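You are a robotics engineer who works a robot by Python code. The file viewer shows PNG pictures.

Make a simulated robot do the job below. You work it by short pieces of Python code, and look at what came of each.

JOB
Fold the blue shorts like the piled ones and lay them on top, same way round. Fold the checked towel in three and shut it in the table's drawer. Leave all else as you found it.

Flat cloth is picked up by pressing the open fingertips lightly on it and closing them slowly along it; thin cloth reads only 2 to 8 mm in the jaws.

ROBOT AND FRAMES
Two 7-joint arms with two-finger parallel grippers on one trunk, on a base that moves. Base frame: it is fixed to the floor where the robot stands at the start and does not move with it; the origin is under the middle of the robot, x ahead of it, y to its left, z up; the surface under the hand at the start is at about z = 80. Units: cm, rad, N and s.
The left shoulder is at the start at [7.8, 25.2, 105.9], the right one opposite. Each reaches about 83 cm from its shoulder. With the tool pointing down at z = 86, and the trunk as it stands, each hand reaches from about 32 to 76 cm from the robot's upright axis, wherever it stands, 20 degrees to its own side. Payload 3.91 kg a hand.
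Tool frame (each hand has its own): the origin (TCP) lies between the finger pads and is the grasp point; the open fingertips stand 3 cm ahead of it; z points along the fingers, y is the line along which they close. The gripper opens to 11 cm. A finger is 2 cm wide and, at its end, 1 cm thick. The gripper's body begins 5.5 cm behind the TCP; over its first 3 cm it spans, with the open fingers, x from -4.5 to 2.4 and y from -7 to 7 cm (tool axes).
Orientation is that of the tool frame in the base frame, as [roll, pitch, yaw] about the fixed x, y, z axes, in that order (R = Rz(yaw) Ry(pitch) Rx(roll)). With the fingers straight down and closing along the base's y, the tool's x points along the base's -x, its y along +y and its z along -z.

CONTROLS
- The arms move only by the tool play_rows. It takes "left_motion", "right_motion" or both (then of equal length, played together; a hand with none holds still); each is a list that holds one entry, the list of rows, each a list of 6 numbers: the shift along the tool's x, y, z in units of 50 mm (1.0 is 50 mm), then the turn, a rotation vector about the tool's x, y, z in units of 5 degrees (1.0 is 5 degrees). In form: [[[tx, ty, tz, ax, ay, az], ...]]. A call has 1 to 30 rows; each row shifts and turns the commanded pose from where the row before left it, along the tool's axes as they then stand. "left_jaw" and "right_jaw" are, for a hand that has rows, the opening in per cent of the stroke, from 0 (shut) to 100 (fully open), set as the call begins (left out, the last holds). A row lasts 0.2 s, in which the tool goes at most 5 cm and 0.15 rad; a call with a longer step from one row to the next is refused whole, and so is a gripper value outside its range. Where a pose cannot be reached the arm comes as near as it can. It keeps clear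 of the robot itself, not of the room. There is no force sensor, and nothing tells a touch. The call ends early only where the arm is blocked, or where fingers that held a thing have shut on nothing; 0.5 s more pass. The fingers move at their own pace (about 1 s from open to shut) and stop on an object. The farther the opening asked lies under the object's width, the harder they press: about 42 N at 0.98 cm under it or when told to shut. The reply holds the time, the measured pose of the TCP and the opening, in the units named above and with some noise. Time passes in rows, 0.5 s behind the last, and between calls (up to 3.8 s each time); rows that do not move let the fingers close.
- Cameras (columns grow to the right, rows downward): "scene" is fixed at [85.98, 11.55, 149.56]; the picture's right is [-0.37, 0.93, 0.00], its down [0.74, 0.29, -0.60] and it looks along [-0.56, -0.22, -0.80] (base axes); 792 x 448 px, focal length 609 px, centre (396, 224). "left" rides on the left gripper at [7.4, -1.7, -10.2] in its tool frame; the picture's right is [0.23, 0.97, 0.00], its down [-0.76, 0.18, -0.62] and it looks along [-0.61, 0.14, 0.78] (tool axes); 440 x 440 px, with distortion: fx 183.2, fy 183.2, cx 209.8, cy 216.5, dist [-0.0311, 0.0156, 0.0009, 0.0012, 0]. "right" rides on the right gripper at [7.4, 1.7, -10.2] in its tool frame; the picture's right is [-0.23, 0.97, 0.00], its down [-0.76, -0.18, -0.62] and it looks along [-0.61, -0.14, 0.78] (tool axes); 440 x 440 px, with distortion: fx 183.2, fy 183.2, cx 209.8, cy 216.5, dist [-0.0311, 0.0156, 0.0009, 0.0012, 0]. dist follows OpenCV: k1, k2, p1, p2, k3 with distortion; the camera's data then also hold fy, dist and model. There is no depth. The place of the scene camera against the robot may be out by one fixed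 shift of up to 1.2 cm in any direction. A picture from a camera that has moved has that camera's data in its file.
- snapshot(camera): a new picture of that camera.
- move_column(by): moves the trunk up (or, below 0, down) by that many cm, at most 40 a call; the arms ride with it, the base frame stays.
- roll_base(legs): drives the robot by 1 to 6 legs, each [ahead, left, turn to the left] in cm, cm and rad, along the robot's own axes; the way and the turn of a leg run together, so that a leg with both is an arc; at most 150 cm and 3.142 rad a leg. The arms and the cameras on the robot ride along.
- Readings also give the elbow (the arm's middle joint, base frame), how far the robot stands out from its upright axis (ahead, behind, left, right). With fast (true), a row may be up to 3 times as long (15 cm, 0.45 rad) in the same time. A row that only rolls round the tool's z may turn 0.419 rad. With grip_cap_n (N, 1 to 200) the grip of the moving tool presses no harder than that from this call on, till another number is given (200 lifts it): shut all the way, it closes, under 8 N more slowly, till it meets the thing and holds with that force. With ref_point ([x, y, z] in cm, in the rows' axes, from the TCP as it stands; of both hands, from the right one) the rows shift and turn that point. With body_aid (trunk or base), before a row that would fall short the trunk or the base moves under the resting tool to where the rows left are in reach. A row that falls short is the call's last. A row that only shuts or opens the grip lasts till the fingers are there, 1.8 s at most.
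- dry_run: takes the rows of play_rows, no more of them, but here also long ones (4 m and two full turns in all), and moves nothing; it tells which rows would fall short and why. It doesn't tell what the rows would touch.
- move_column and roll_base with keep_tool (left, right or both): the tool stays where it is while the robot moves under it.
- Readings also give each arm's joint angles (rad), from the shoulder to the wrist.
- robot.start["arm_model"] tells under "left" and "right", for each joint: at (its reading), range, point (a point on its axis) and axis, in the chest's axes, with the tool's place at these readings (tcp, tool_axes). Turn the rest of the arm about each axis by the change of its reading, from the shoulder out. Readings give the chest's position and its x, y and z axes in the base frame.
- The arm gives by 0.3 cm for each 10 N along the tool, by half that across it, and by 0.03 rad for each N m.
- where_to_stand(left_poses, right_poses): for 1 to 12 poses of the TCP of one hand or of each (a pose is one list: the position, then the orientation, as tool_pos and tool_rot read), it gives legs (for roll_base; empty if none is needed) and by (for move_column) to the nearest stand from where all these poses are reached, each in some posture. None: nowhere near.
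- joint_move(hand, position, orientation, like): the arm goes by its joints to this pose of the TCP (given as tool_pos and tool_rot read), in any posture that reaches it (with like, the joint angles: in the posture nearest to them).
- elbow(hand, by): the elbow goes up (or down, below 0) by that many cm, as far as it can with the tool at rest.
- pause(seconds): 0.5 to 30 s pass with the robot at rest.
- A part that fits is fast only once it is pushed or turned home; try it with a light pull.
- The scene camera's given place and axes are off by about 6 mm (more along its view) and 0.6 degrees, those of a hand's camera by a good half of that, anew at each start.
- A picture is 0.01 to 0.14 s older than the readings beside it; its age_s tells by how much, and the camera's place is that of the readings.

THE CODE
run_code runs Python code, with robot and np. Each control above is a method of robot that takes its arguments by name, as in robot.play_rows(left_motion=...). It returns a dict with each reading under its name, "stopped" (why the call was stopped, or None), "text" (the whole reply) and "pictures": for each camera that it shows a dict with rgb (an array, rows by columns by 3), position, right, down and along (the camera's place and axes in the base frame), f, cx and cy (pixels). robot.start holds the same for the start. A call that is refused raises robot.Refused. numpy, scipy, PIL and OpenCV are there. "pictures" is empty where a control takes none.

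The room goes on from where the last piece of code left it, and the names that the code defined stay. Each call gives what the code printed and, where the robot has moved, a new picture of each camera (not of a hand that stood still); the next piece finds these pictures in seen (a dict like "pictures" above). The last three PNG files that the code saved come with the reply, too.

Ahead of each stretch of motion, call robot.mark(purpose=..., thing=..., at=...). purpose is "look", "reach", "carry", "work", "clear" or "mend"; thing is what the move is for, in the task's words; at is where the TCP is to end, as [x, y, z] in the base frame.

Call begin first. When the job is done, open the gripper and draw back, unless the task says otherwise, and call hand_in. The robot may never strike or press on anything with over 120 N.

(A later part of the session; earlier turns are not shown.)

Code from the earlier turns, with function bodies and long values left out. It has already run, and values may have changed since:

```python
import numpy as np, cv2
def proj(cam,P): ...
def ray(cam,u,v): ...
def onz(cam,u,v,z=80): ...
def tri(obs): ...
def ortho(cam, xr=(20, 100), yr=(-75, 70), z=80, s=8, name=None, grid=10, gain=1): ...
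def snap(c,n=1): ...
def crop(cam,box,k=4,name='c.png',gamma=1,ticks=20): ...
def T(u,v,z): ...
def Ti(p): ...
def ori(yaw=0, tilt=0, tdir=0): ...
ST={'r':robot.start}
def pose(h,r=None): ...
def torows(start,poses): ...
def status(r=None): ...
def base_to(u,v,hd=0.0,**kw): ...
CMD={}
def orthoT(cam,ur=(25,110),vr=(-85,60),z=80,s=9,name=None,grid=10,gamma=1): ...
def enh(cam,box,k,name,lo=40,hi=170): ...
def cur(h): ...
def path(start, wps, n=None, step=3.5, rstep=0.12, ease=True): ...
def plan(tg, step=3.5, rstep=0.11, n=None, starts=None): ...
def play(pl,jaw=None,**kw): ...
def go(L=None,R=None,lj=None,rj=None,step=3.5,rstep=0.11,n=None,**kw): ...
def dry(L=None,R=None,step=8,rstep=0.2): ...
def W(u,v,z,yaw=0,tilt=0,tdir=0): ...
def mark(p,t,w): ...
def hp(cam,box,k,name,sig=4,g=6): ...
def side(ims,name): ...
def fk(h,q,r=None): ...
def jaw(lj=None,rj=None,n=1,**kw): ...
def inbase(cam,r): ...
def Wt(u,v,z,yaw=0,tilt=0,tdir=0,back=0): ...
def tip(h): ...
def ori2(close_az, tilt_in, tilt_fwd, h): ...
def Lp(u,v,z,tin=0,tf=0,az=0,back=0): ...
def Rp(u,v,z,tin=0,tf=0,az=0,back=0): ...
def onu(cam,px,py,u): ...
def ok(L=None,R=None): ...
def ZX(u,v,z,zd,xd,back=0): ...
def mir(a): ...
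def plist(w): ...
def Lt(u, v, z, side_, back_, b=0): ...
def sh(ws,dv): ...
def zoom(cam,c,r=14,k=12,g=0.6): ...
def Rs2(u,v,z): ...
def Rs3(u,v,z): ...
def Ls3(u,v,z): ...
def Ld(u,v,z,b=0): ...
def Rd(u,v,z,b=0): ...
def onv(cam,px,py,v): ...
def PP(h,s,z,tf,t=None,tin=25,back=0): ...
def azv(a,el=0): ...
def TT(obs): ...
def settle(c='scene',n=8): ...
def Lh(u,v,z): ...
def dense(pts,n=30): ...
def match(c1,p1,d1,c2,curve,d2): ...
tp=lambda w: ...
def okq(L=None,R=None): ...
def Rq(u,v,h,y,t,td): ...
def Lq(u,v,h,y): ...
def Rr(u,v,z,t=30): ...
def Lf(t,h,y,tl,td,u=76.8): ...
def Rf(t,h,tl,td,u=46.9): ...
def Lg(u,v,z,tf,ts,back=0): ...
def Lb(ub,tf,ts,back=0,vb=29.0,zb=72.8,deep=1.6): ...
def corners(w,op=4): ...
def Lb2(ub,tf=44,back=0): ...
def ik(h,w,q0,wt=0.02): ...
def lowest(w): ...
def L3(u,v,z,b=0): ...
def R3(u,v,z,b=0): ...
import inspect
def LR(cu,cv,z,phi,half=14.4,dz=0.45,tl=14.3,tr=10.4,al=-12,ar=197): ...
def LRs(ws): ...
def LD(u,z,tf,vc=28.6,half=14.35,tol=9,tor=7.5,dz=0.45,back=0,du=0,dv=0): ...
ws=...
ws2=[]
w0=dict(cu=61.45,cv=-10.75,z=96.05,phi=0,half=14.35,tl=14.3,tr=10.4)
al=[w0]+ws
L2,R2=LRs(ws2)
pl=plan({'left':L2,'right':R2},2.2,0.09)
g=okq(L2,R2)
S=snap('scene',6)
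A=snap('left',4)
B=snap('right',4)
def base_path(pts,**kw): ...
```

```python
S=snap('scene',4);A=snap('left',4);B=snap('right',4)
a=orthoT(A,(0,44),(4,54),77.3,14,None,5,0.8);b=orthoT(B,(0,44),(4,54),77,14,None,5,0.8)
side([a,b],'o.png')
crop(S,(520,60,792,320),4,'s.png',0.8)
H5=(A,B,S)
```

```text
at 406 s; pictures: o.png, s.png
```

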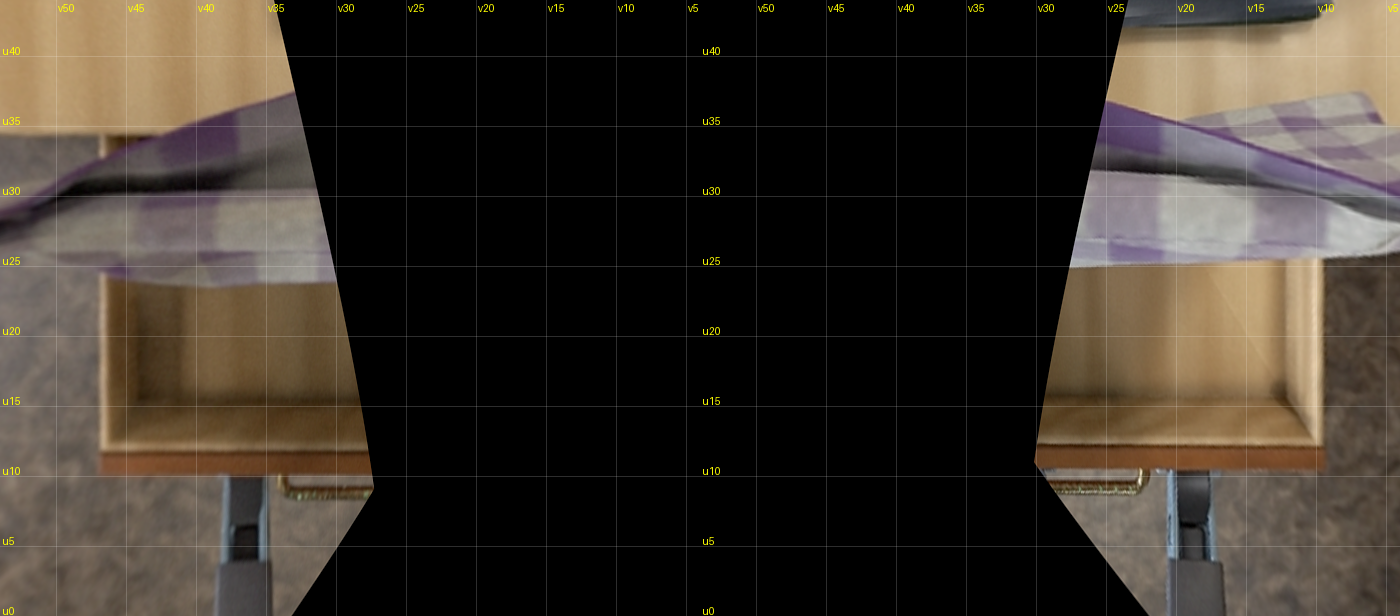

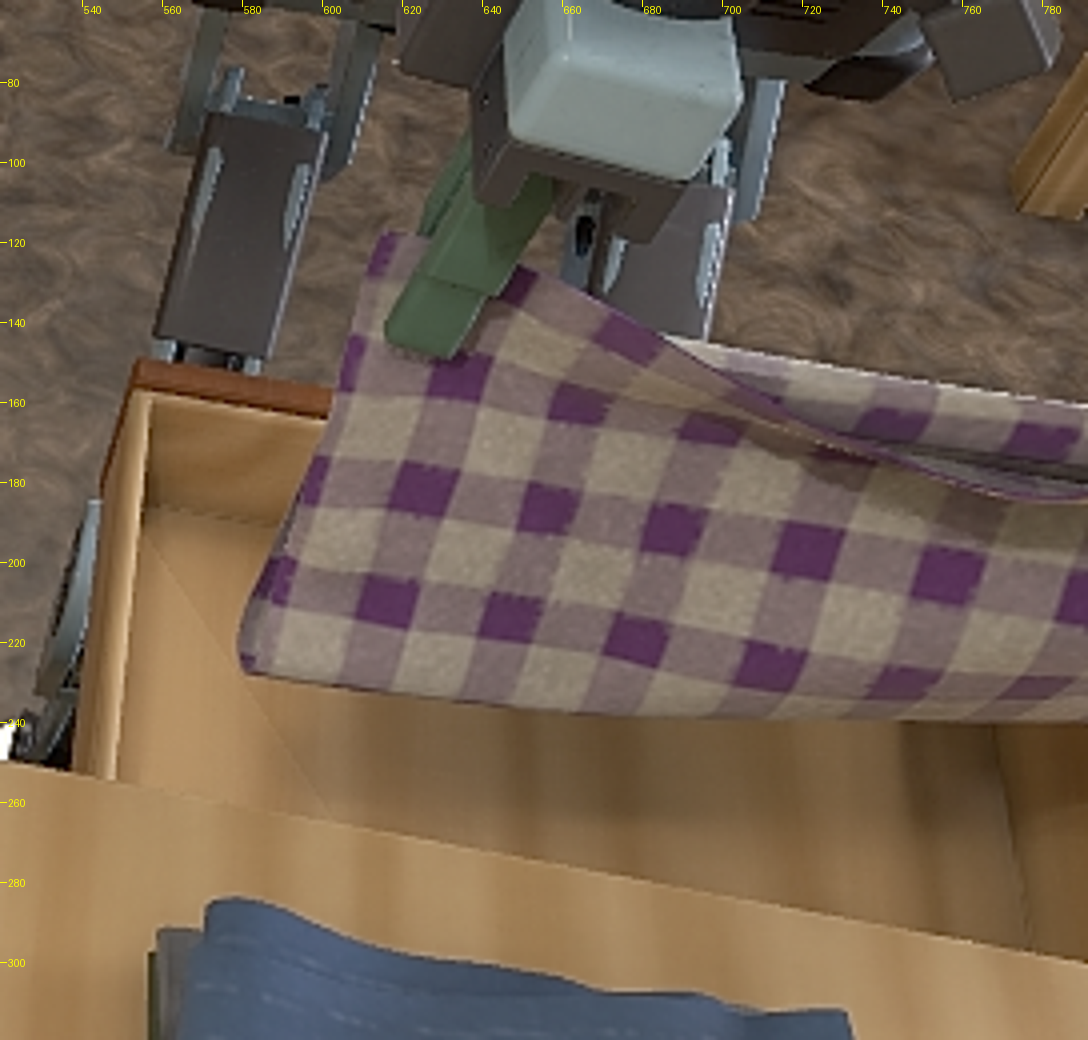

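```python
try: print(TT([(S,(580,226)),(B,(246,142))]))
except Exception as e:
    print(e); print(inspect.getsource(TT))
print(Ti(A['position']),Ti(B['position']))
def LDs(ws,**k):
    P=[LD(*w[:3],**{**dict(vc=28.3),**k,**(w[3] if len(w)>3 else {})}) for w in ws];return [p[0] for p in P],[p[1] for p in P]
ws=[(28.6,95,2),(28.6,90.5,2),(31,86,2),(32,83.3,3)]
L,R=LDs(ws);print(okq(L,R))
L_,R_=LDs(ws+[(25.5,77,8,dict(tol=6,tor=5)),(18.3,71,14,dict(tol=3,tor=2))]);print(okq(L_,R_))
```

```text
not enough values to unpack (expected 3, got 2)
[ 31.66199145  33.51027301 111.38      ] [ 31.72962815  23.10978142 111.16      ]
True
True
at 406 s; pictures: scene
```

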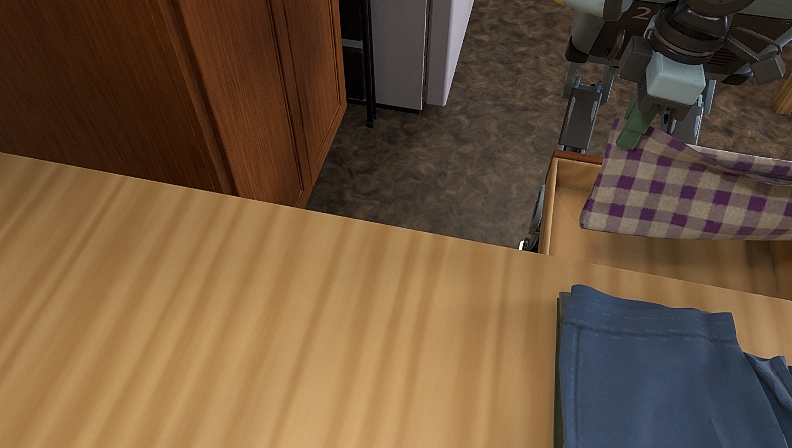

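```python
print(TT([(S,580,226),(B,246,142)]))
side([crop(B,(70,90,270,200),5,None,0.7,10)],'b.png');side([crop(A,(230,80,360,170),7,None,0.6,10)],'a.png')
crop(S,(530,140,620,260),8,'s.png',0.8,10)
```

```text
(array([35.7, 11.3, 86.9]), [0.23, 0.23])
at 406 s; pictures: b.png, a.png, s.png
```

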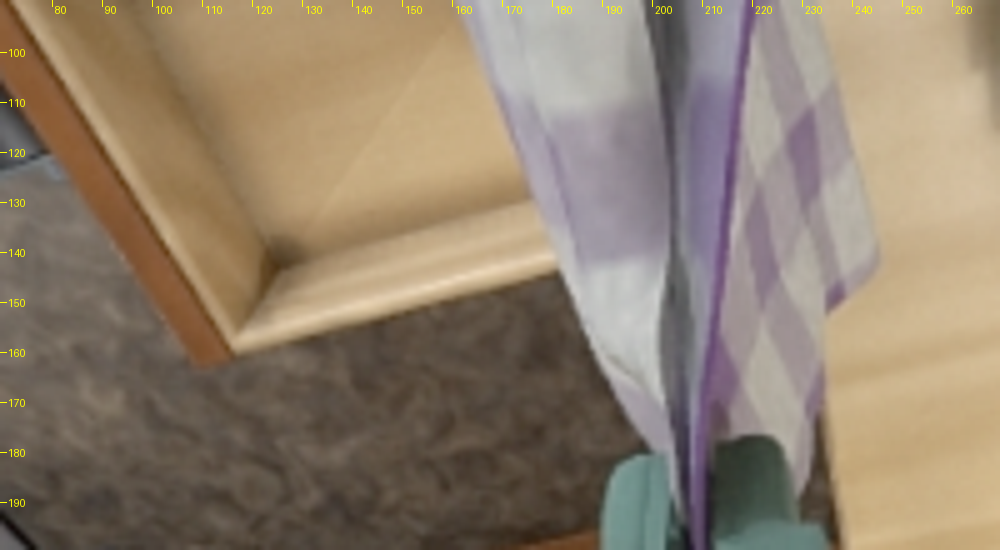

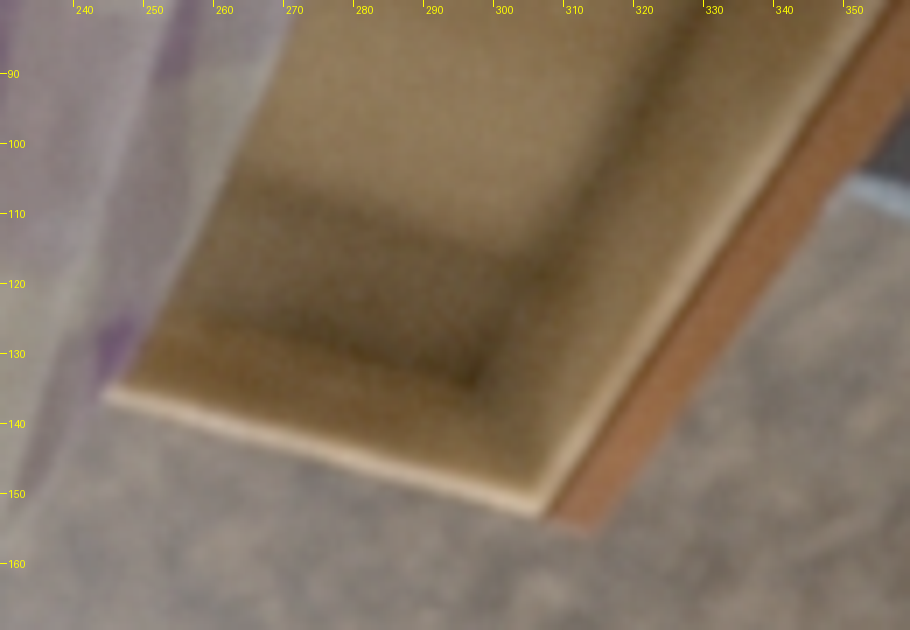

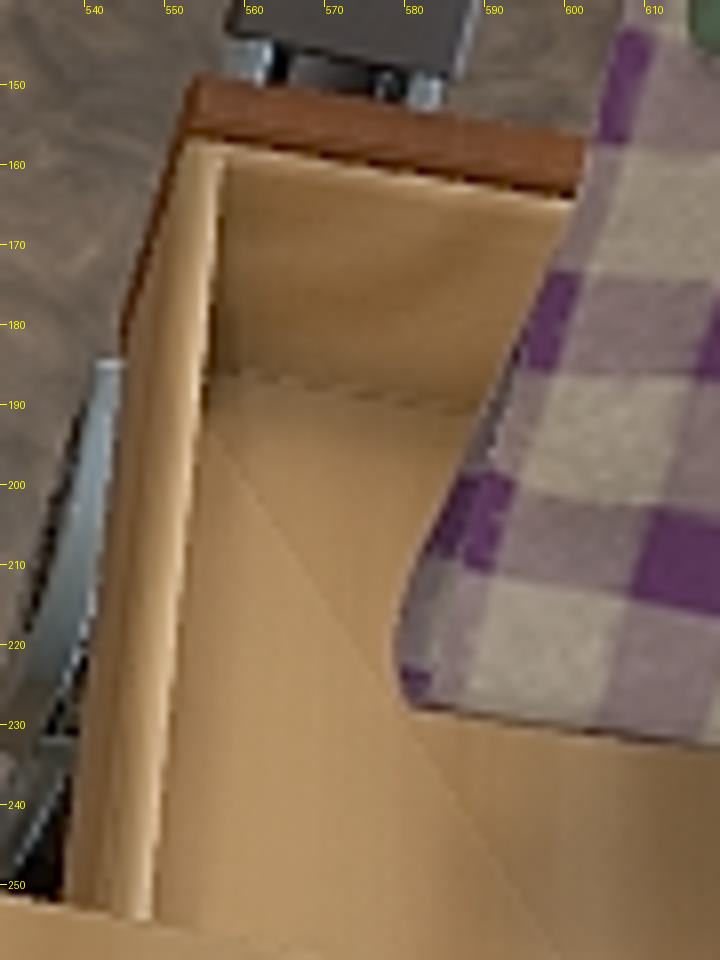

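```python
for c,top,fl,z in ((B,(116.7,158.3),(124.5,143.5),77),(A,(306,149.5),(297.5,134.5),77.3)):
    p=Ti(onz(c,*top,z));print(p.round(1),np.round(onu(c,*fl,p[0]),1))
ws=[(27.6,95,2),(27.4,90,2),(29.6,86,2),(31,83.6,3)]
L,R=LDs(ws,vc=28.4);g=okq(L,R);print(g)
if g is True:
    mark('carry','checked towel',L[-1])
    go(L=L,R=R,step=1.6)
status()
S=snap('scene',4);A=snap('left',4);B=snap('right',4)
crop(S,(520,100,792,330),4,'s.png',0.8)
side([crop(A,(100,0,420,260),2.5,None,0.7),crop(B,(20,0,340,260),2.5,None,0.7)],'h.png')
```

```text
[12.5  9.9 77. ] [12.5 10.2 70.7]
[12.4 46.2 77.3] [12.4 46.1 70.8]
True
left T [30.8  42.17 87.02] z [ 0.05  0.16 -0.99] y [-1.    0.   -0.05] w 0.41 elb [ 20.  68. 110.] q [ 2.32  0.58 -1.79  1.94 -1.56  1.55 -0.23]
right T [30.85 14.4  86.59] z [ 0.05 -0.13 -0.99] y [ 1.   -0.    0.05] w 0.52 elb [ 21. -12. 109.] q [ 2.26  0.52 -1.74  1.91 -1.58  1.56 -0.18]
t 408.5 base [-16.5  26.8] 0.001 chest [-10.8  26.8 106.9] out [53.0, 31.0, 48.0, 46.0] trunk [-32.2, 19.2] stopped None
at 409 s; pictures: scene, right, left, s.png, h.png
```

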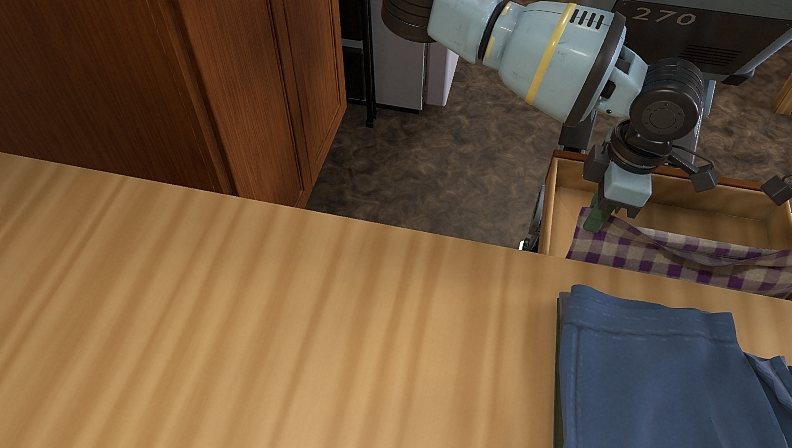

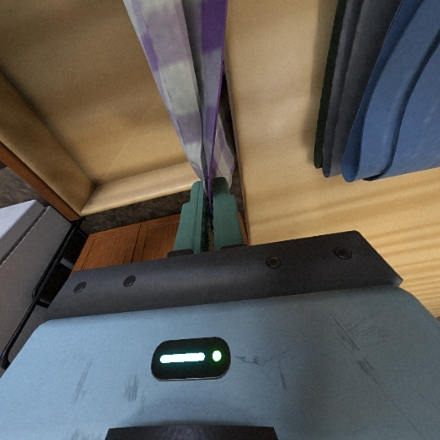

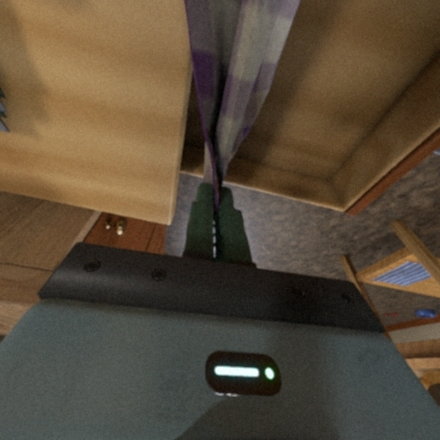

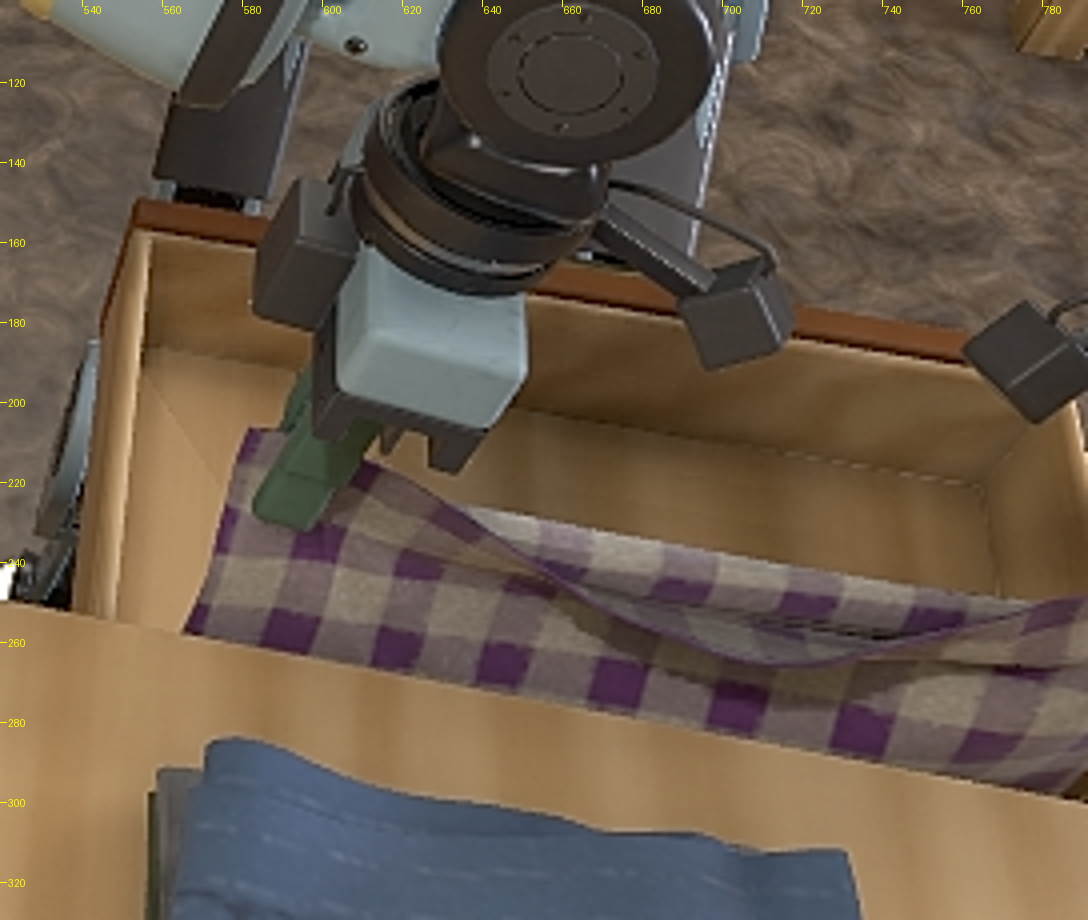

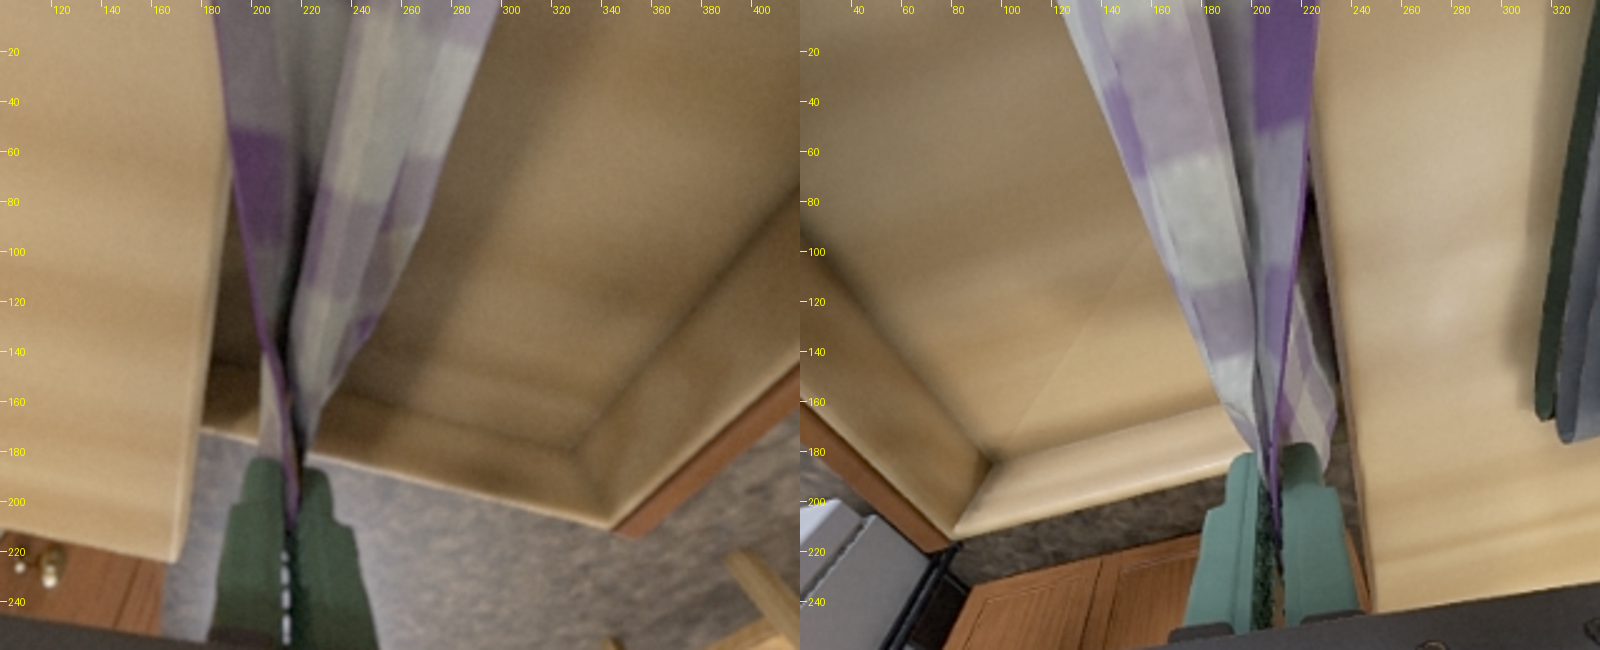

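```python
A0,B0,_=H5
print('R top',TT([(B0,116.7,158.3),(B,81.5,210.5)]),'floor',TT([(B0,124.5,143.5),(B,96.5,185.5)]))
print('L top',TT([(A0,306,149.5),(A,342.5,208.5)]),'floor',TT([(A0,297.5,134.5),(A,328,181)]))
H6=(A,B,S)
def LD2(ul,ur,z,tf,tol,tor,half=14.35,vc=28.4,dz=0.45):
    return LD(ul,z,tf,vc,half,tol,tor,dz)[0],LD(ur,z,tf,vc,half,tol,tor,dz)[1]
ws=[(32.6,31.5,84.6,3,8.5,7),(33.4,31.8,83.8,3,8,6.5),(29.3,28.8,82.8,5,7,5.5),(25.3,25.3,80.2,7,5.5,4.3),(22,22.3,77,9,4.3,3.2),(20,20.5,74.6,11,3.5,2.5)]
P=[LD2(*w) for w in ws];L=[p[0] for p in P];R=[p[1] for p in P]
g=okq(L,R);print(g)
if g is True:
    mark('carry','checked towel',L[-1])
    go(L=L,R=R,step=1.2)
status()
S=snap('scene',4);A=snap('left',4);B=snap('right',4)
crop(S,(520,100,792,330),4,'s.png',0.8)
side([crop(A,(60,0,400,260),2.4,None,0.7),crop(B,(40,0,380,260),2.4,None,0.7)],'h.png')
```

```text
R top (array([11.2,  9.2, 74.9]), [0.1, 0.1]) floor (array([11.9,  9.8, 69.7]), [0.0, 0.0])
L top (array([12.3, 46.3, 77.2]), [0.06, 0.06]) floor (array([12.9, 45.7, 72. ]), [0.0, 0.0])
True
left T [19.36 42.52 77.98] z [ 0.19  0.05 -0.98] y [-0.98 -0.   -0.19] w 0.41 elb [ 18.  71. 105.] q [ 2.14  0.69 -1.94  2.41 -2.03  1.42  0.23]
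right T [19.91 14.22 77.53] z [ 0.19 -0.05 -0.98] y [ 0.98 -0.    0.19] w 0.52 elb [ 20. -15. 104.] q [ 2.1   0.6  -1.9   2.35 -2.02  1.44  0.26]
t 413.4 base [-16.5  26.8] 0.001 chest [-10.8  26.9 107. ] out [44.0, 31.0, 51.0, 49.0] trunk [-32.2, 19.2] stopped None
at 414 s; pictures: scene, right, left, s.png, h.png
```

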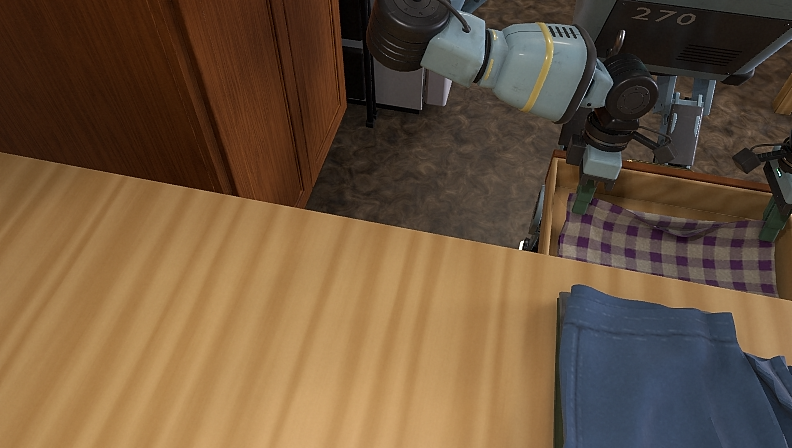

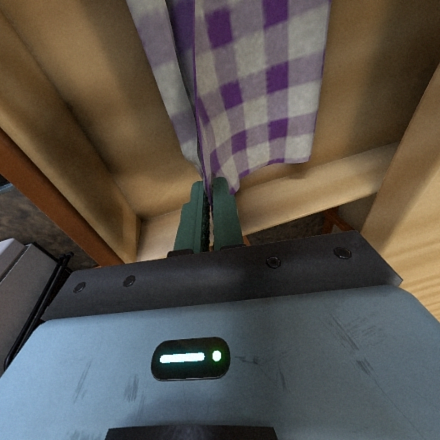

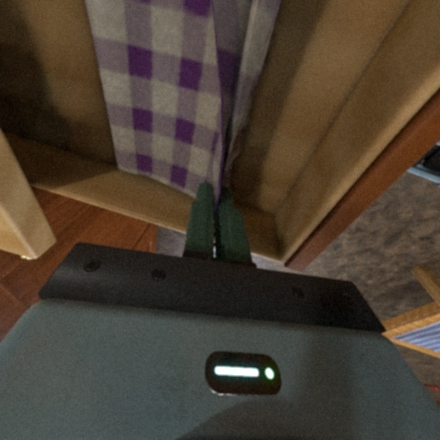

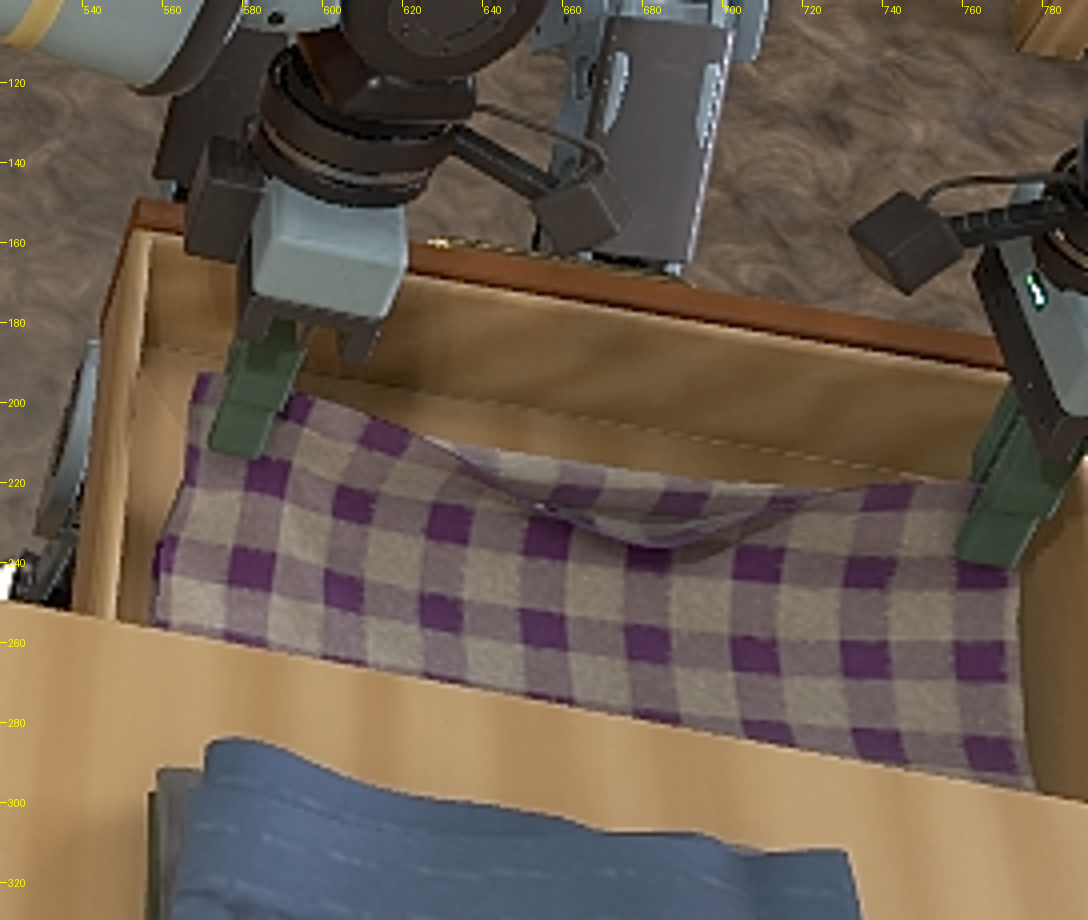

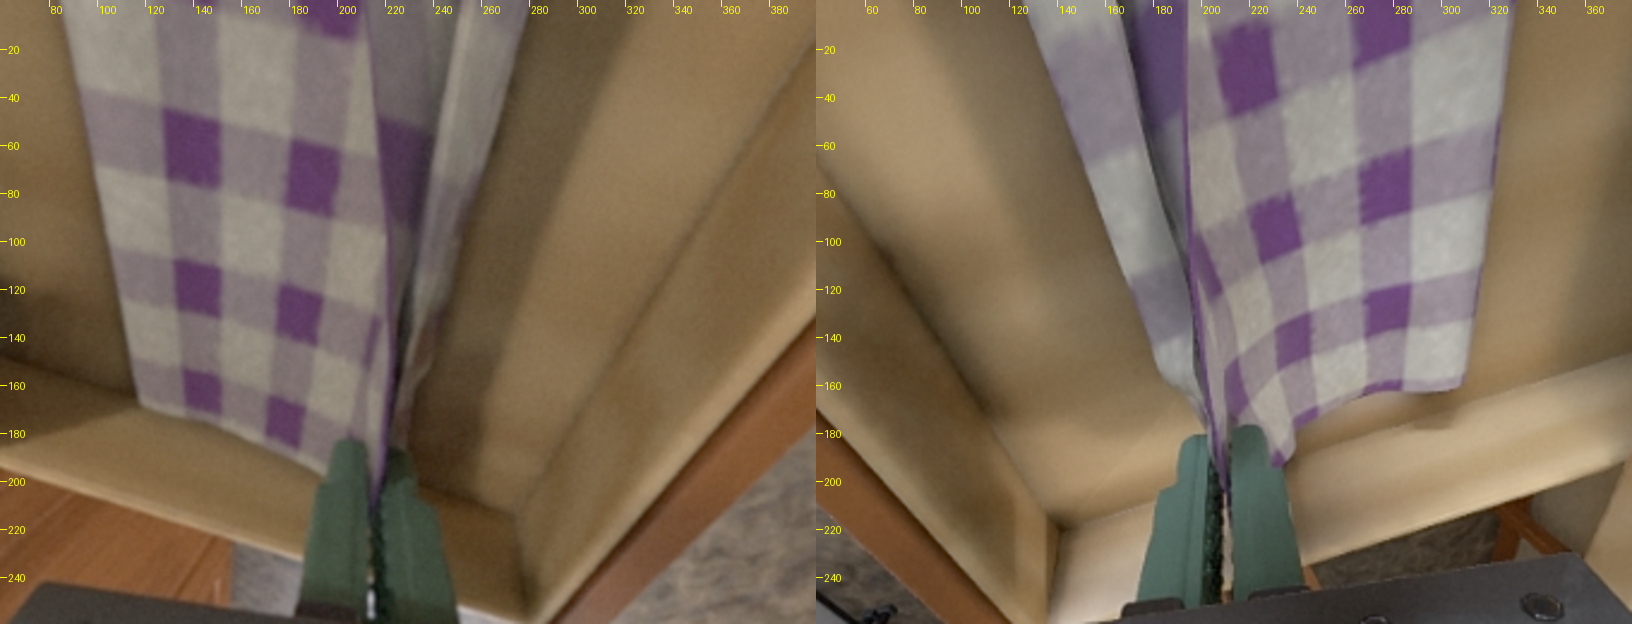

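```python
A1,B1,_=H6
print('R floor',TT([(B0,124.5,143.5),(B1,96.5,185.5),(B,139.5,218)]))
print('L floor',TT([(A0,297.5,134.5),(A1,328,181),(A,274,213.5)]),'top',TT([(A0,306,149.5),(A1,342.5,208.5),(A,280.5,257)]))
H7=(A,B,S)
P=[LD2(19.4,19.8,74.0,12,2.5,1.5,half=14.7)];L=[p[0] for p in P];R=[p[1] for p in P]
g=okq(L,R);print(g)
if g is True:
    mark('work','checked towel',L[-1])
    go(L=L,R=R,n=4)
status();print(tip('left'),tip('right'))
S=snap('scene',4);A=snap('left',4);B=snap('right',4)
crop(S,(520,100,792,330),4,'s.png',0.8)
side([crop(A,(60,0,400,260),2.4,None,0.7),crop(B,(40,0,380,260),2.4,None,0.7)],'h.png')
```

```text
R floor (array([11.7,  9.7, 69.2]), [0.03, 0.13, 0.13])
L floor (array([12.6, 45.9, 71.3]), [0.05, 0.18, 0.19]) top (array([12. , 46.4, 76.7]), [0.04, 0.17, 0.15])
True
left T [18.71 42.9  77.42] z [ 0.2   0.04 -0.98] y [-0.98  0.   -0.2 ] w 0.41 elb [ 18.  72. 105.] q [ 2.13  0.71 -1.97  2.44 -2.09  1.4   0.24]
right T [19.15 13.84 76.88] z [ 0.21 -0.03 -0.98] y [ 0.98 -0.    0.21] w 0.52 elb [ 20. -15. 103.] q [ 2.08  0.62 -1.92  2.38 -2.09  1.43  0.28]
t 414.7 base [-16.5  26.8] 0.001 chest [-10.9  26.9 107.1] out [43.0, 31.0, 52.0, 49.0] trunk [-32.2, 19.2] stopped None
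[19.3228995  43.01533205 74.48518952] [19.76520303 13.76114279 73.94540243]
at 415 s; pictures: scene, right, left, s.png, h.png
```

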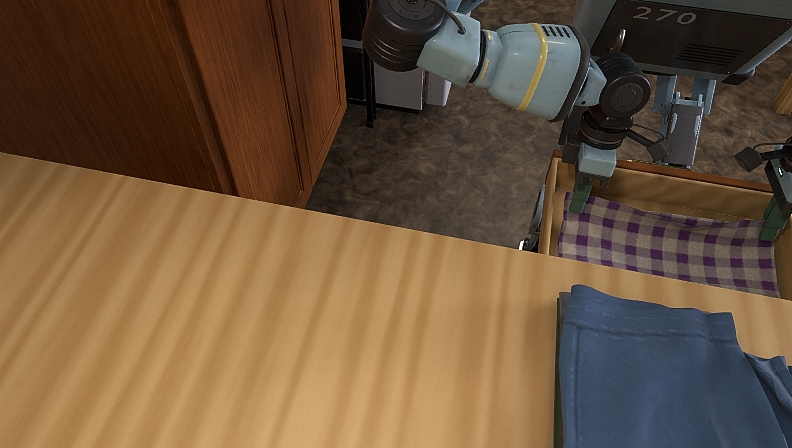

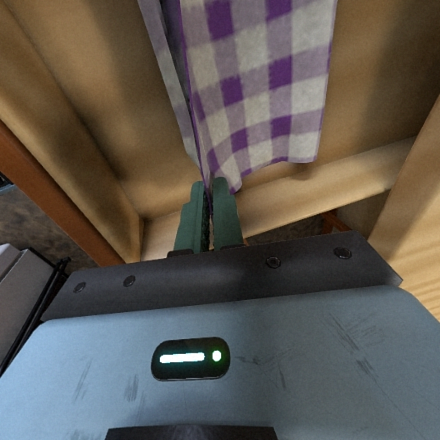

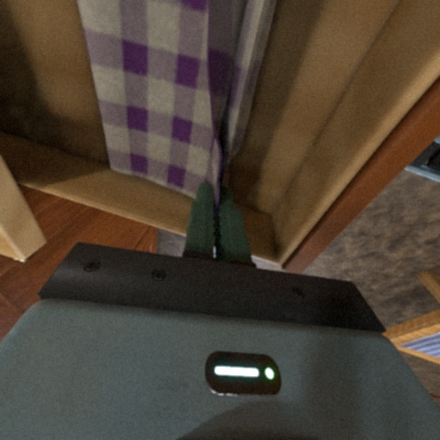

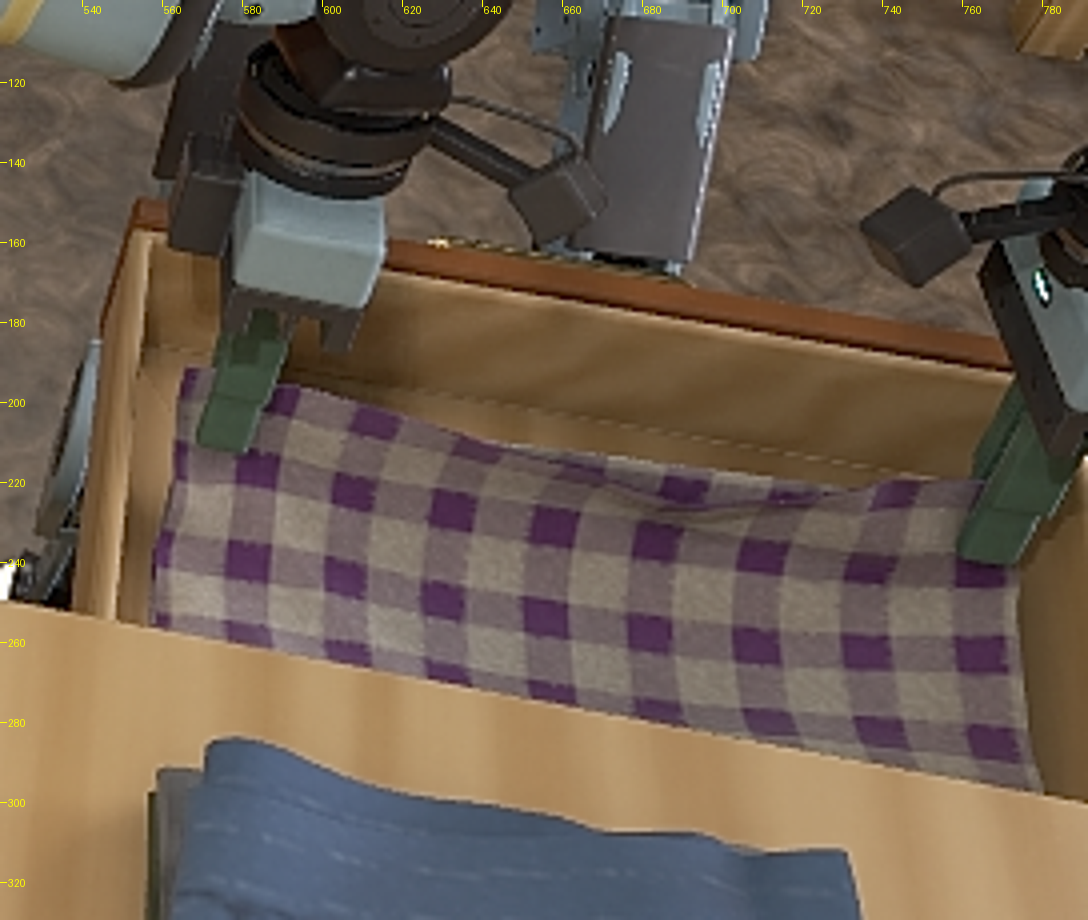

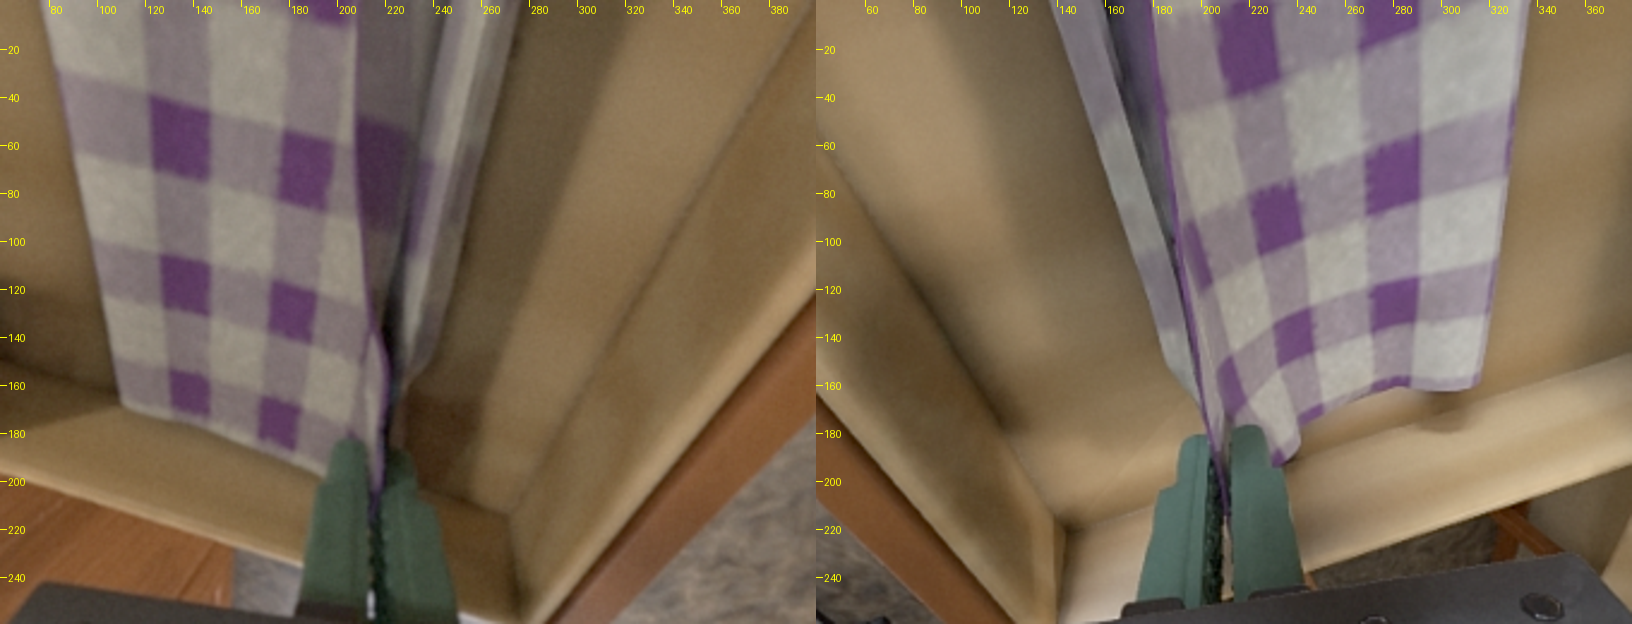

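```python
A2,B2,_=H7
print('R corner',Ti(onz(B2,309,160,71.2)).round(1),Ti(onz(B,316,160,71.2)).round(1),TT([(B2,309,160),(B,316,160)]))
print('L corner',Ti(onz(A2,117.5,167,71.7)).round(1),Ti(onz(A,110,168,71.7)).round(1))
a=orthoT(A,(6,40),(24,50),71.7,24,None,2,0.7);b=orthoT(B,(6,40),(6,32),71.2,24,None,2,0.7)
side([a,b],'o.png')
```

```text
R corner [31.7 11.8 71.2] [31.4 11.6 71.2] (array([34.6,  9.2, 67.2]), [0.07, 0.07])
L corner [30.4 45.8 71.7] [30.4 46.  71.7]
at 415 s; pictures: o.png
```

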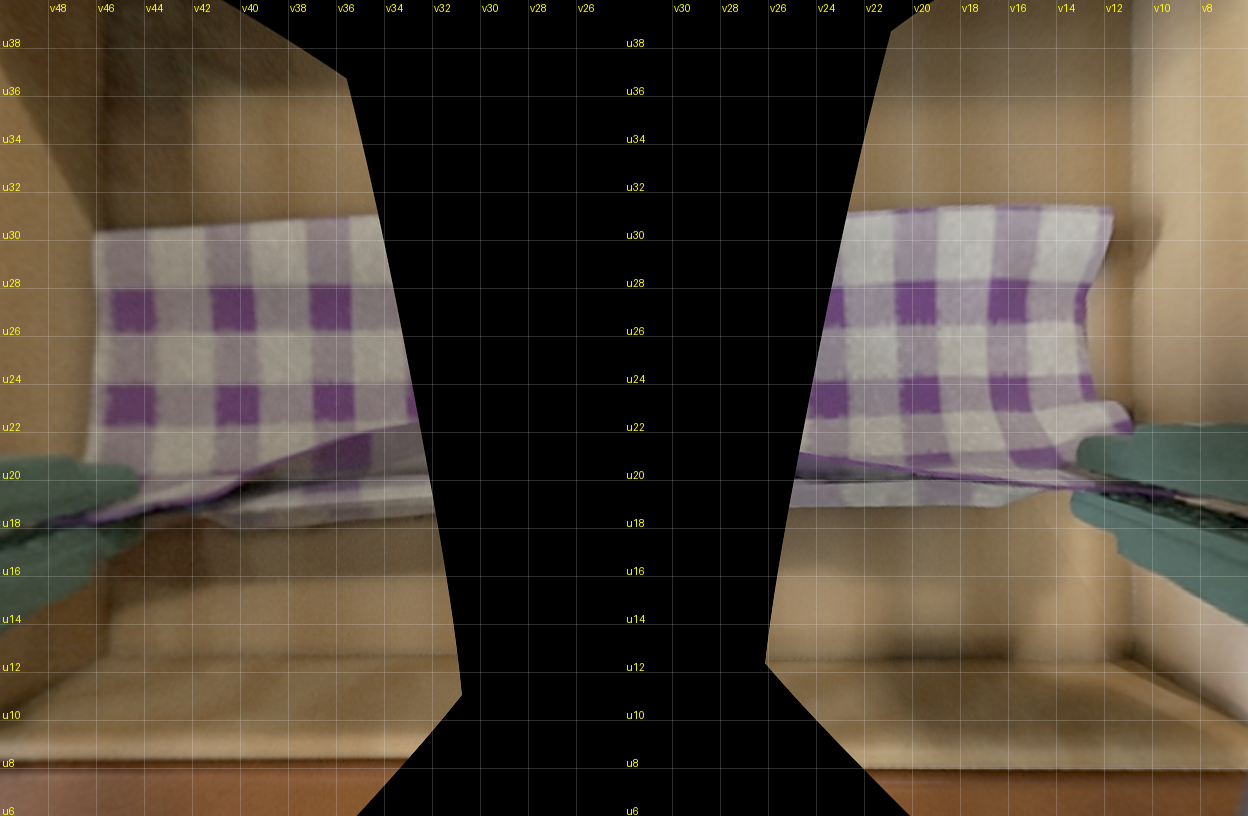

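```python
P=[LD2(18.3,18.9,72.9,14.5,-0.5,-1.5,half=14.72,vc=28.3),LD2(17.4,18.0,71.9,17,-3.5,-4,half=14.72,vc=28.2,dz=0.7)];L=[p[0] for p in P];R=[p[1] for p in P]
g=okq(L,R);print(g)
if g is True:
    mark('carry','checked towel',L[-1])
    go(L=L,R=R,n=6)
status();print(tip('left'),tip('right'))
S=snap('scene',4);A=snap('left',4);B=snap('right',4)
crop(S,(520,100,792,330),4,'s.png',0.8)
side([crop(A,(60,0,400,260),2.4,None,0.7),crop(B,(40,0,380,260),2.4,None,0.7)],'h.png')
```

```text
3 left hand would fall short: row 3 (row 3: joint 4 at its end (1 is at the shoulder); short by 0.7 cm and 0.035 rad; the last pose is in reach with the trunk moved by 5.
left T [18.71 42.9  77.42] z [ 0.2   0.04 -0.98] y [-0.98  0.   -0.2 ] w 0.41 elb [ 18.  72. 105.] q [ 2.13  0.71 -1.97  2.44 -2.09  1.4   0.24]
right T [19.15 13.84 76.88] z [ 0.21 -0.03 -0.98] y [ 0.98 -0.    0.21] w 0.52 elb [ 20. -15. 103.] q [ 2.08  0.62 -1.92  2.38 -2.09  1.43  0.28]
t 414.7 base [-16.5  26.8] 0.001 chest [-10.9  26.9 107.1] out [43.0, 31.0, 52.0, 49.0] trunk [-32.2, 19.2] stopped None
[19.3228995  43.01533205 74.48518952] [19.76520303 13.76114279 73.94540243]
at 415 s; pictures: scene, s.png, h.png
```

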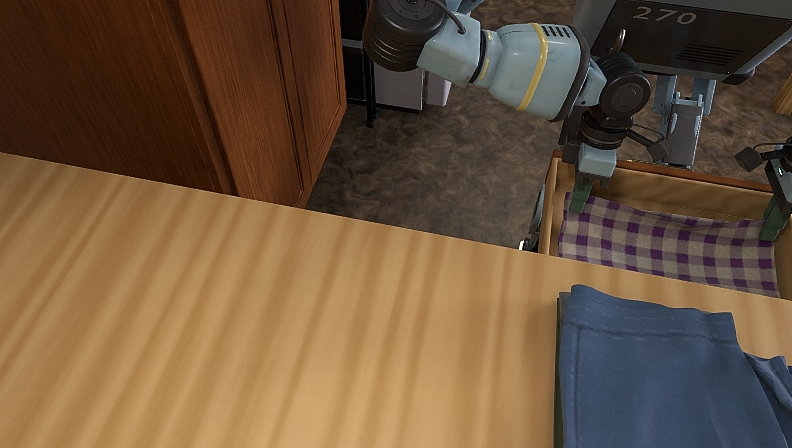

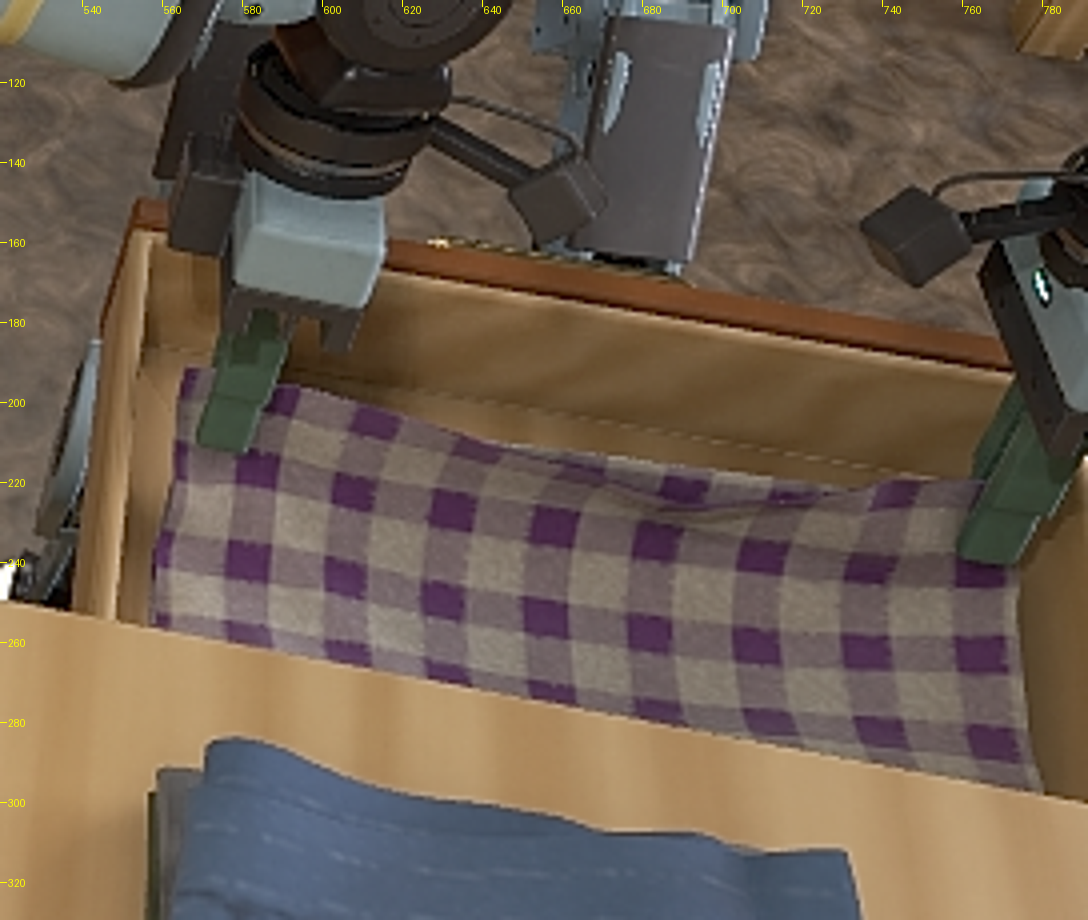

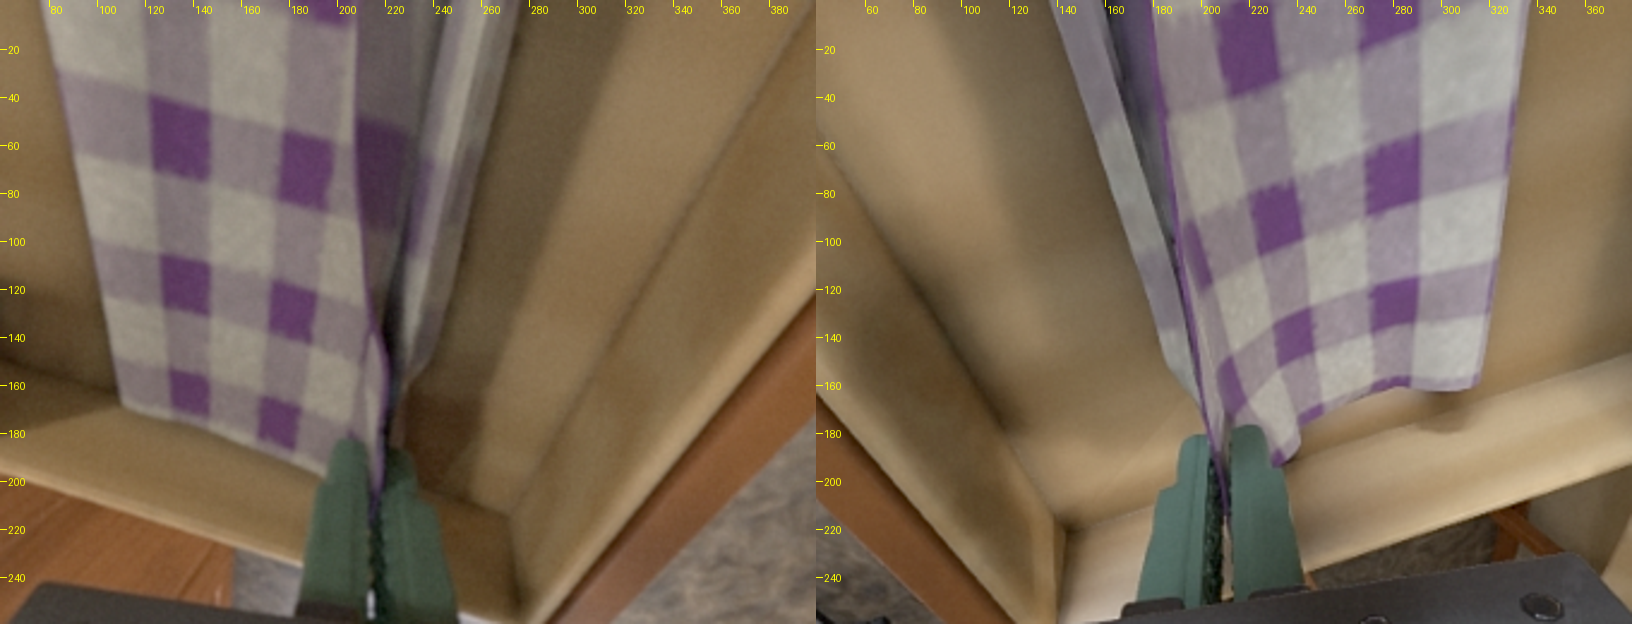

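```python
mark('carry','checked towel',L[-1])
base_to(-24.5,26.8,keep_tool='both')
status();print(tip('left'),tip('right'))
g=okq(L,R);print(g)
S=snap('scene',4)
crop(S,(520,100,792,330),4,'s.png',0.8)
```

```text
left T [18.7  43.   77.33] z [ 0.21  0.04 -0.98] y [-0.98 -0.01 -0.21] w 0.41 elb [ 10.  71. 105.] q [ 2.15  0.69 -1.93  2.18 -1.99  1.31  0.01]
right T [19.22 13.91 76.87] z [ 0.21 -0.03 -0.98] y [0.98 0.   0.21] w 0.52 elb [ 12. -15. 104.] q [ 2.11  0.61 -1.89  2.13 -1.99  1.33  0.04]
t 417.1 base [-25.1  27.1] 0.006 chest [-18.9  26.9 107. ] out [49.0, 31.0, 51.0, 49.0] trunk [-32.3, 19.2] stopped None
[19.33242788 43.12292407 74.39925315] [19.83636303 13.83279847 73.93540243]
True
at 417 s; pictures: scene, s.png
```

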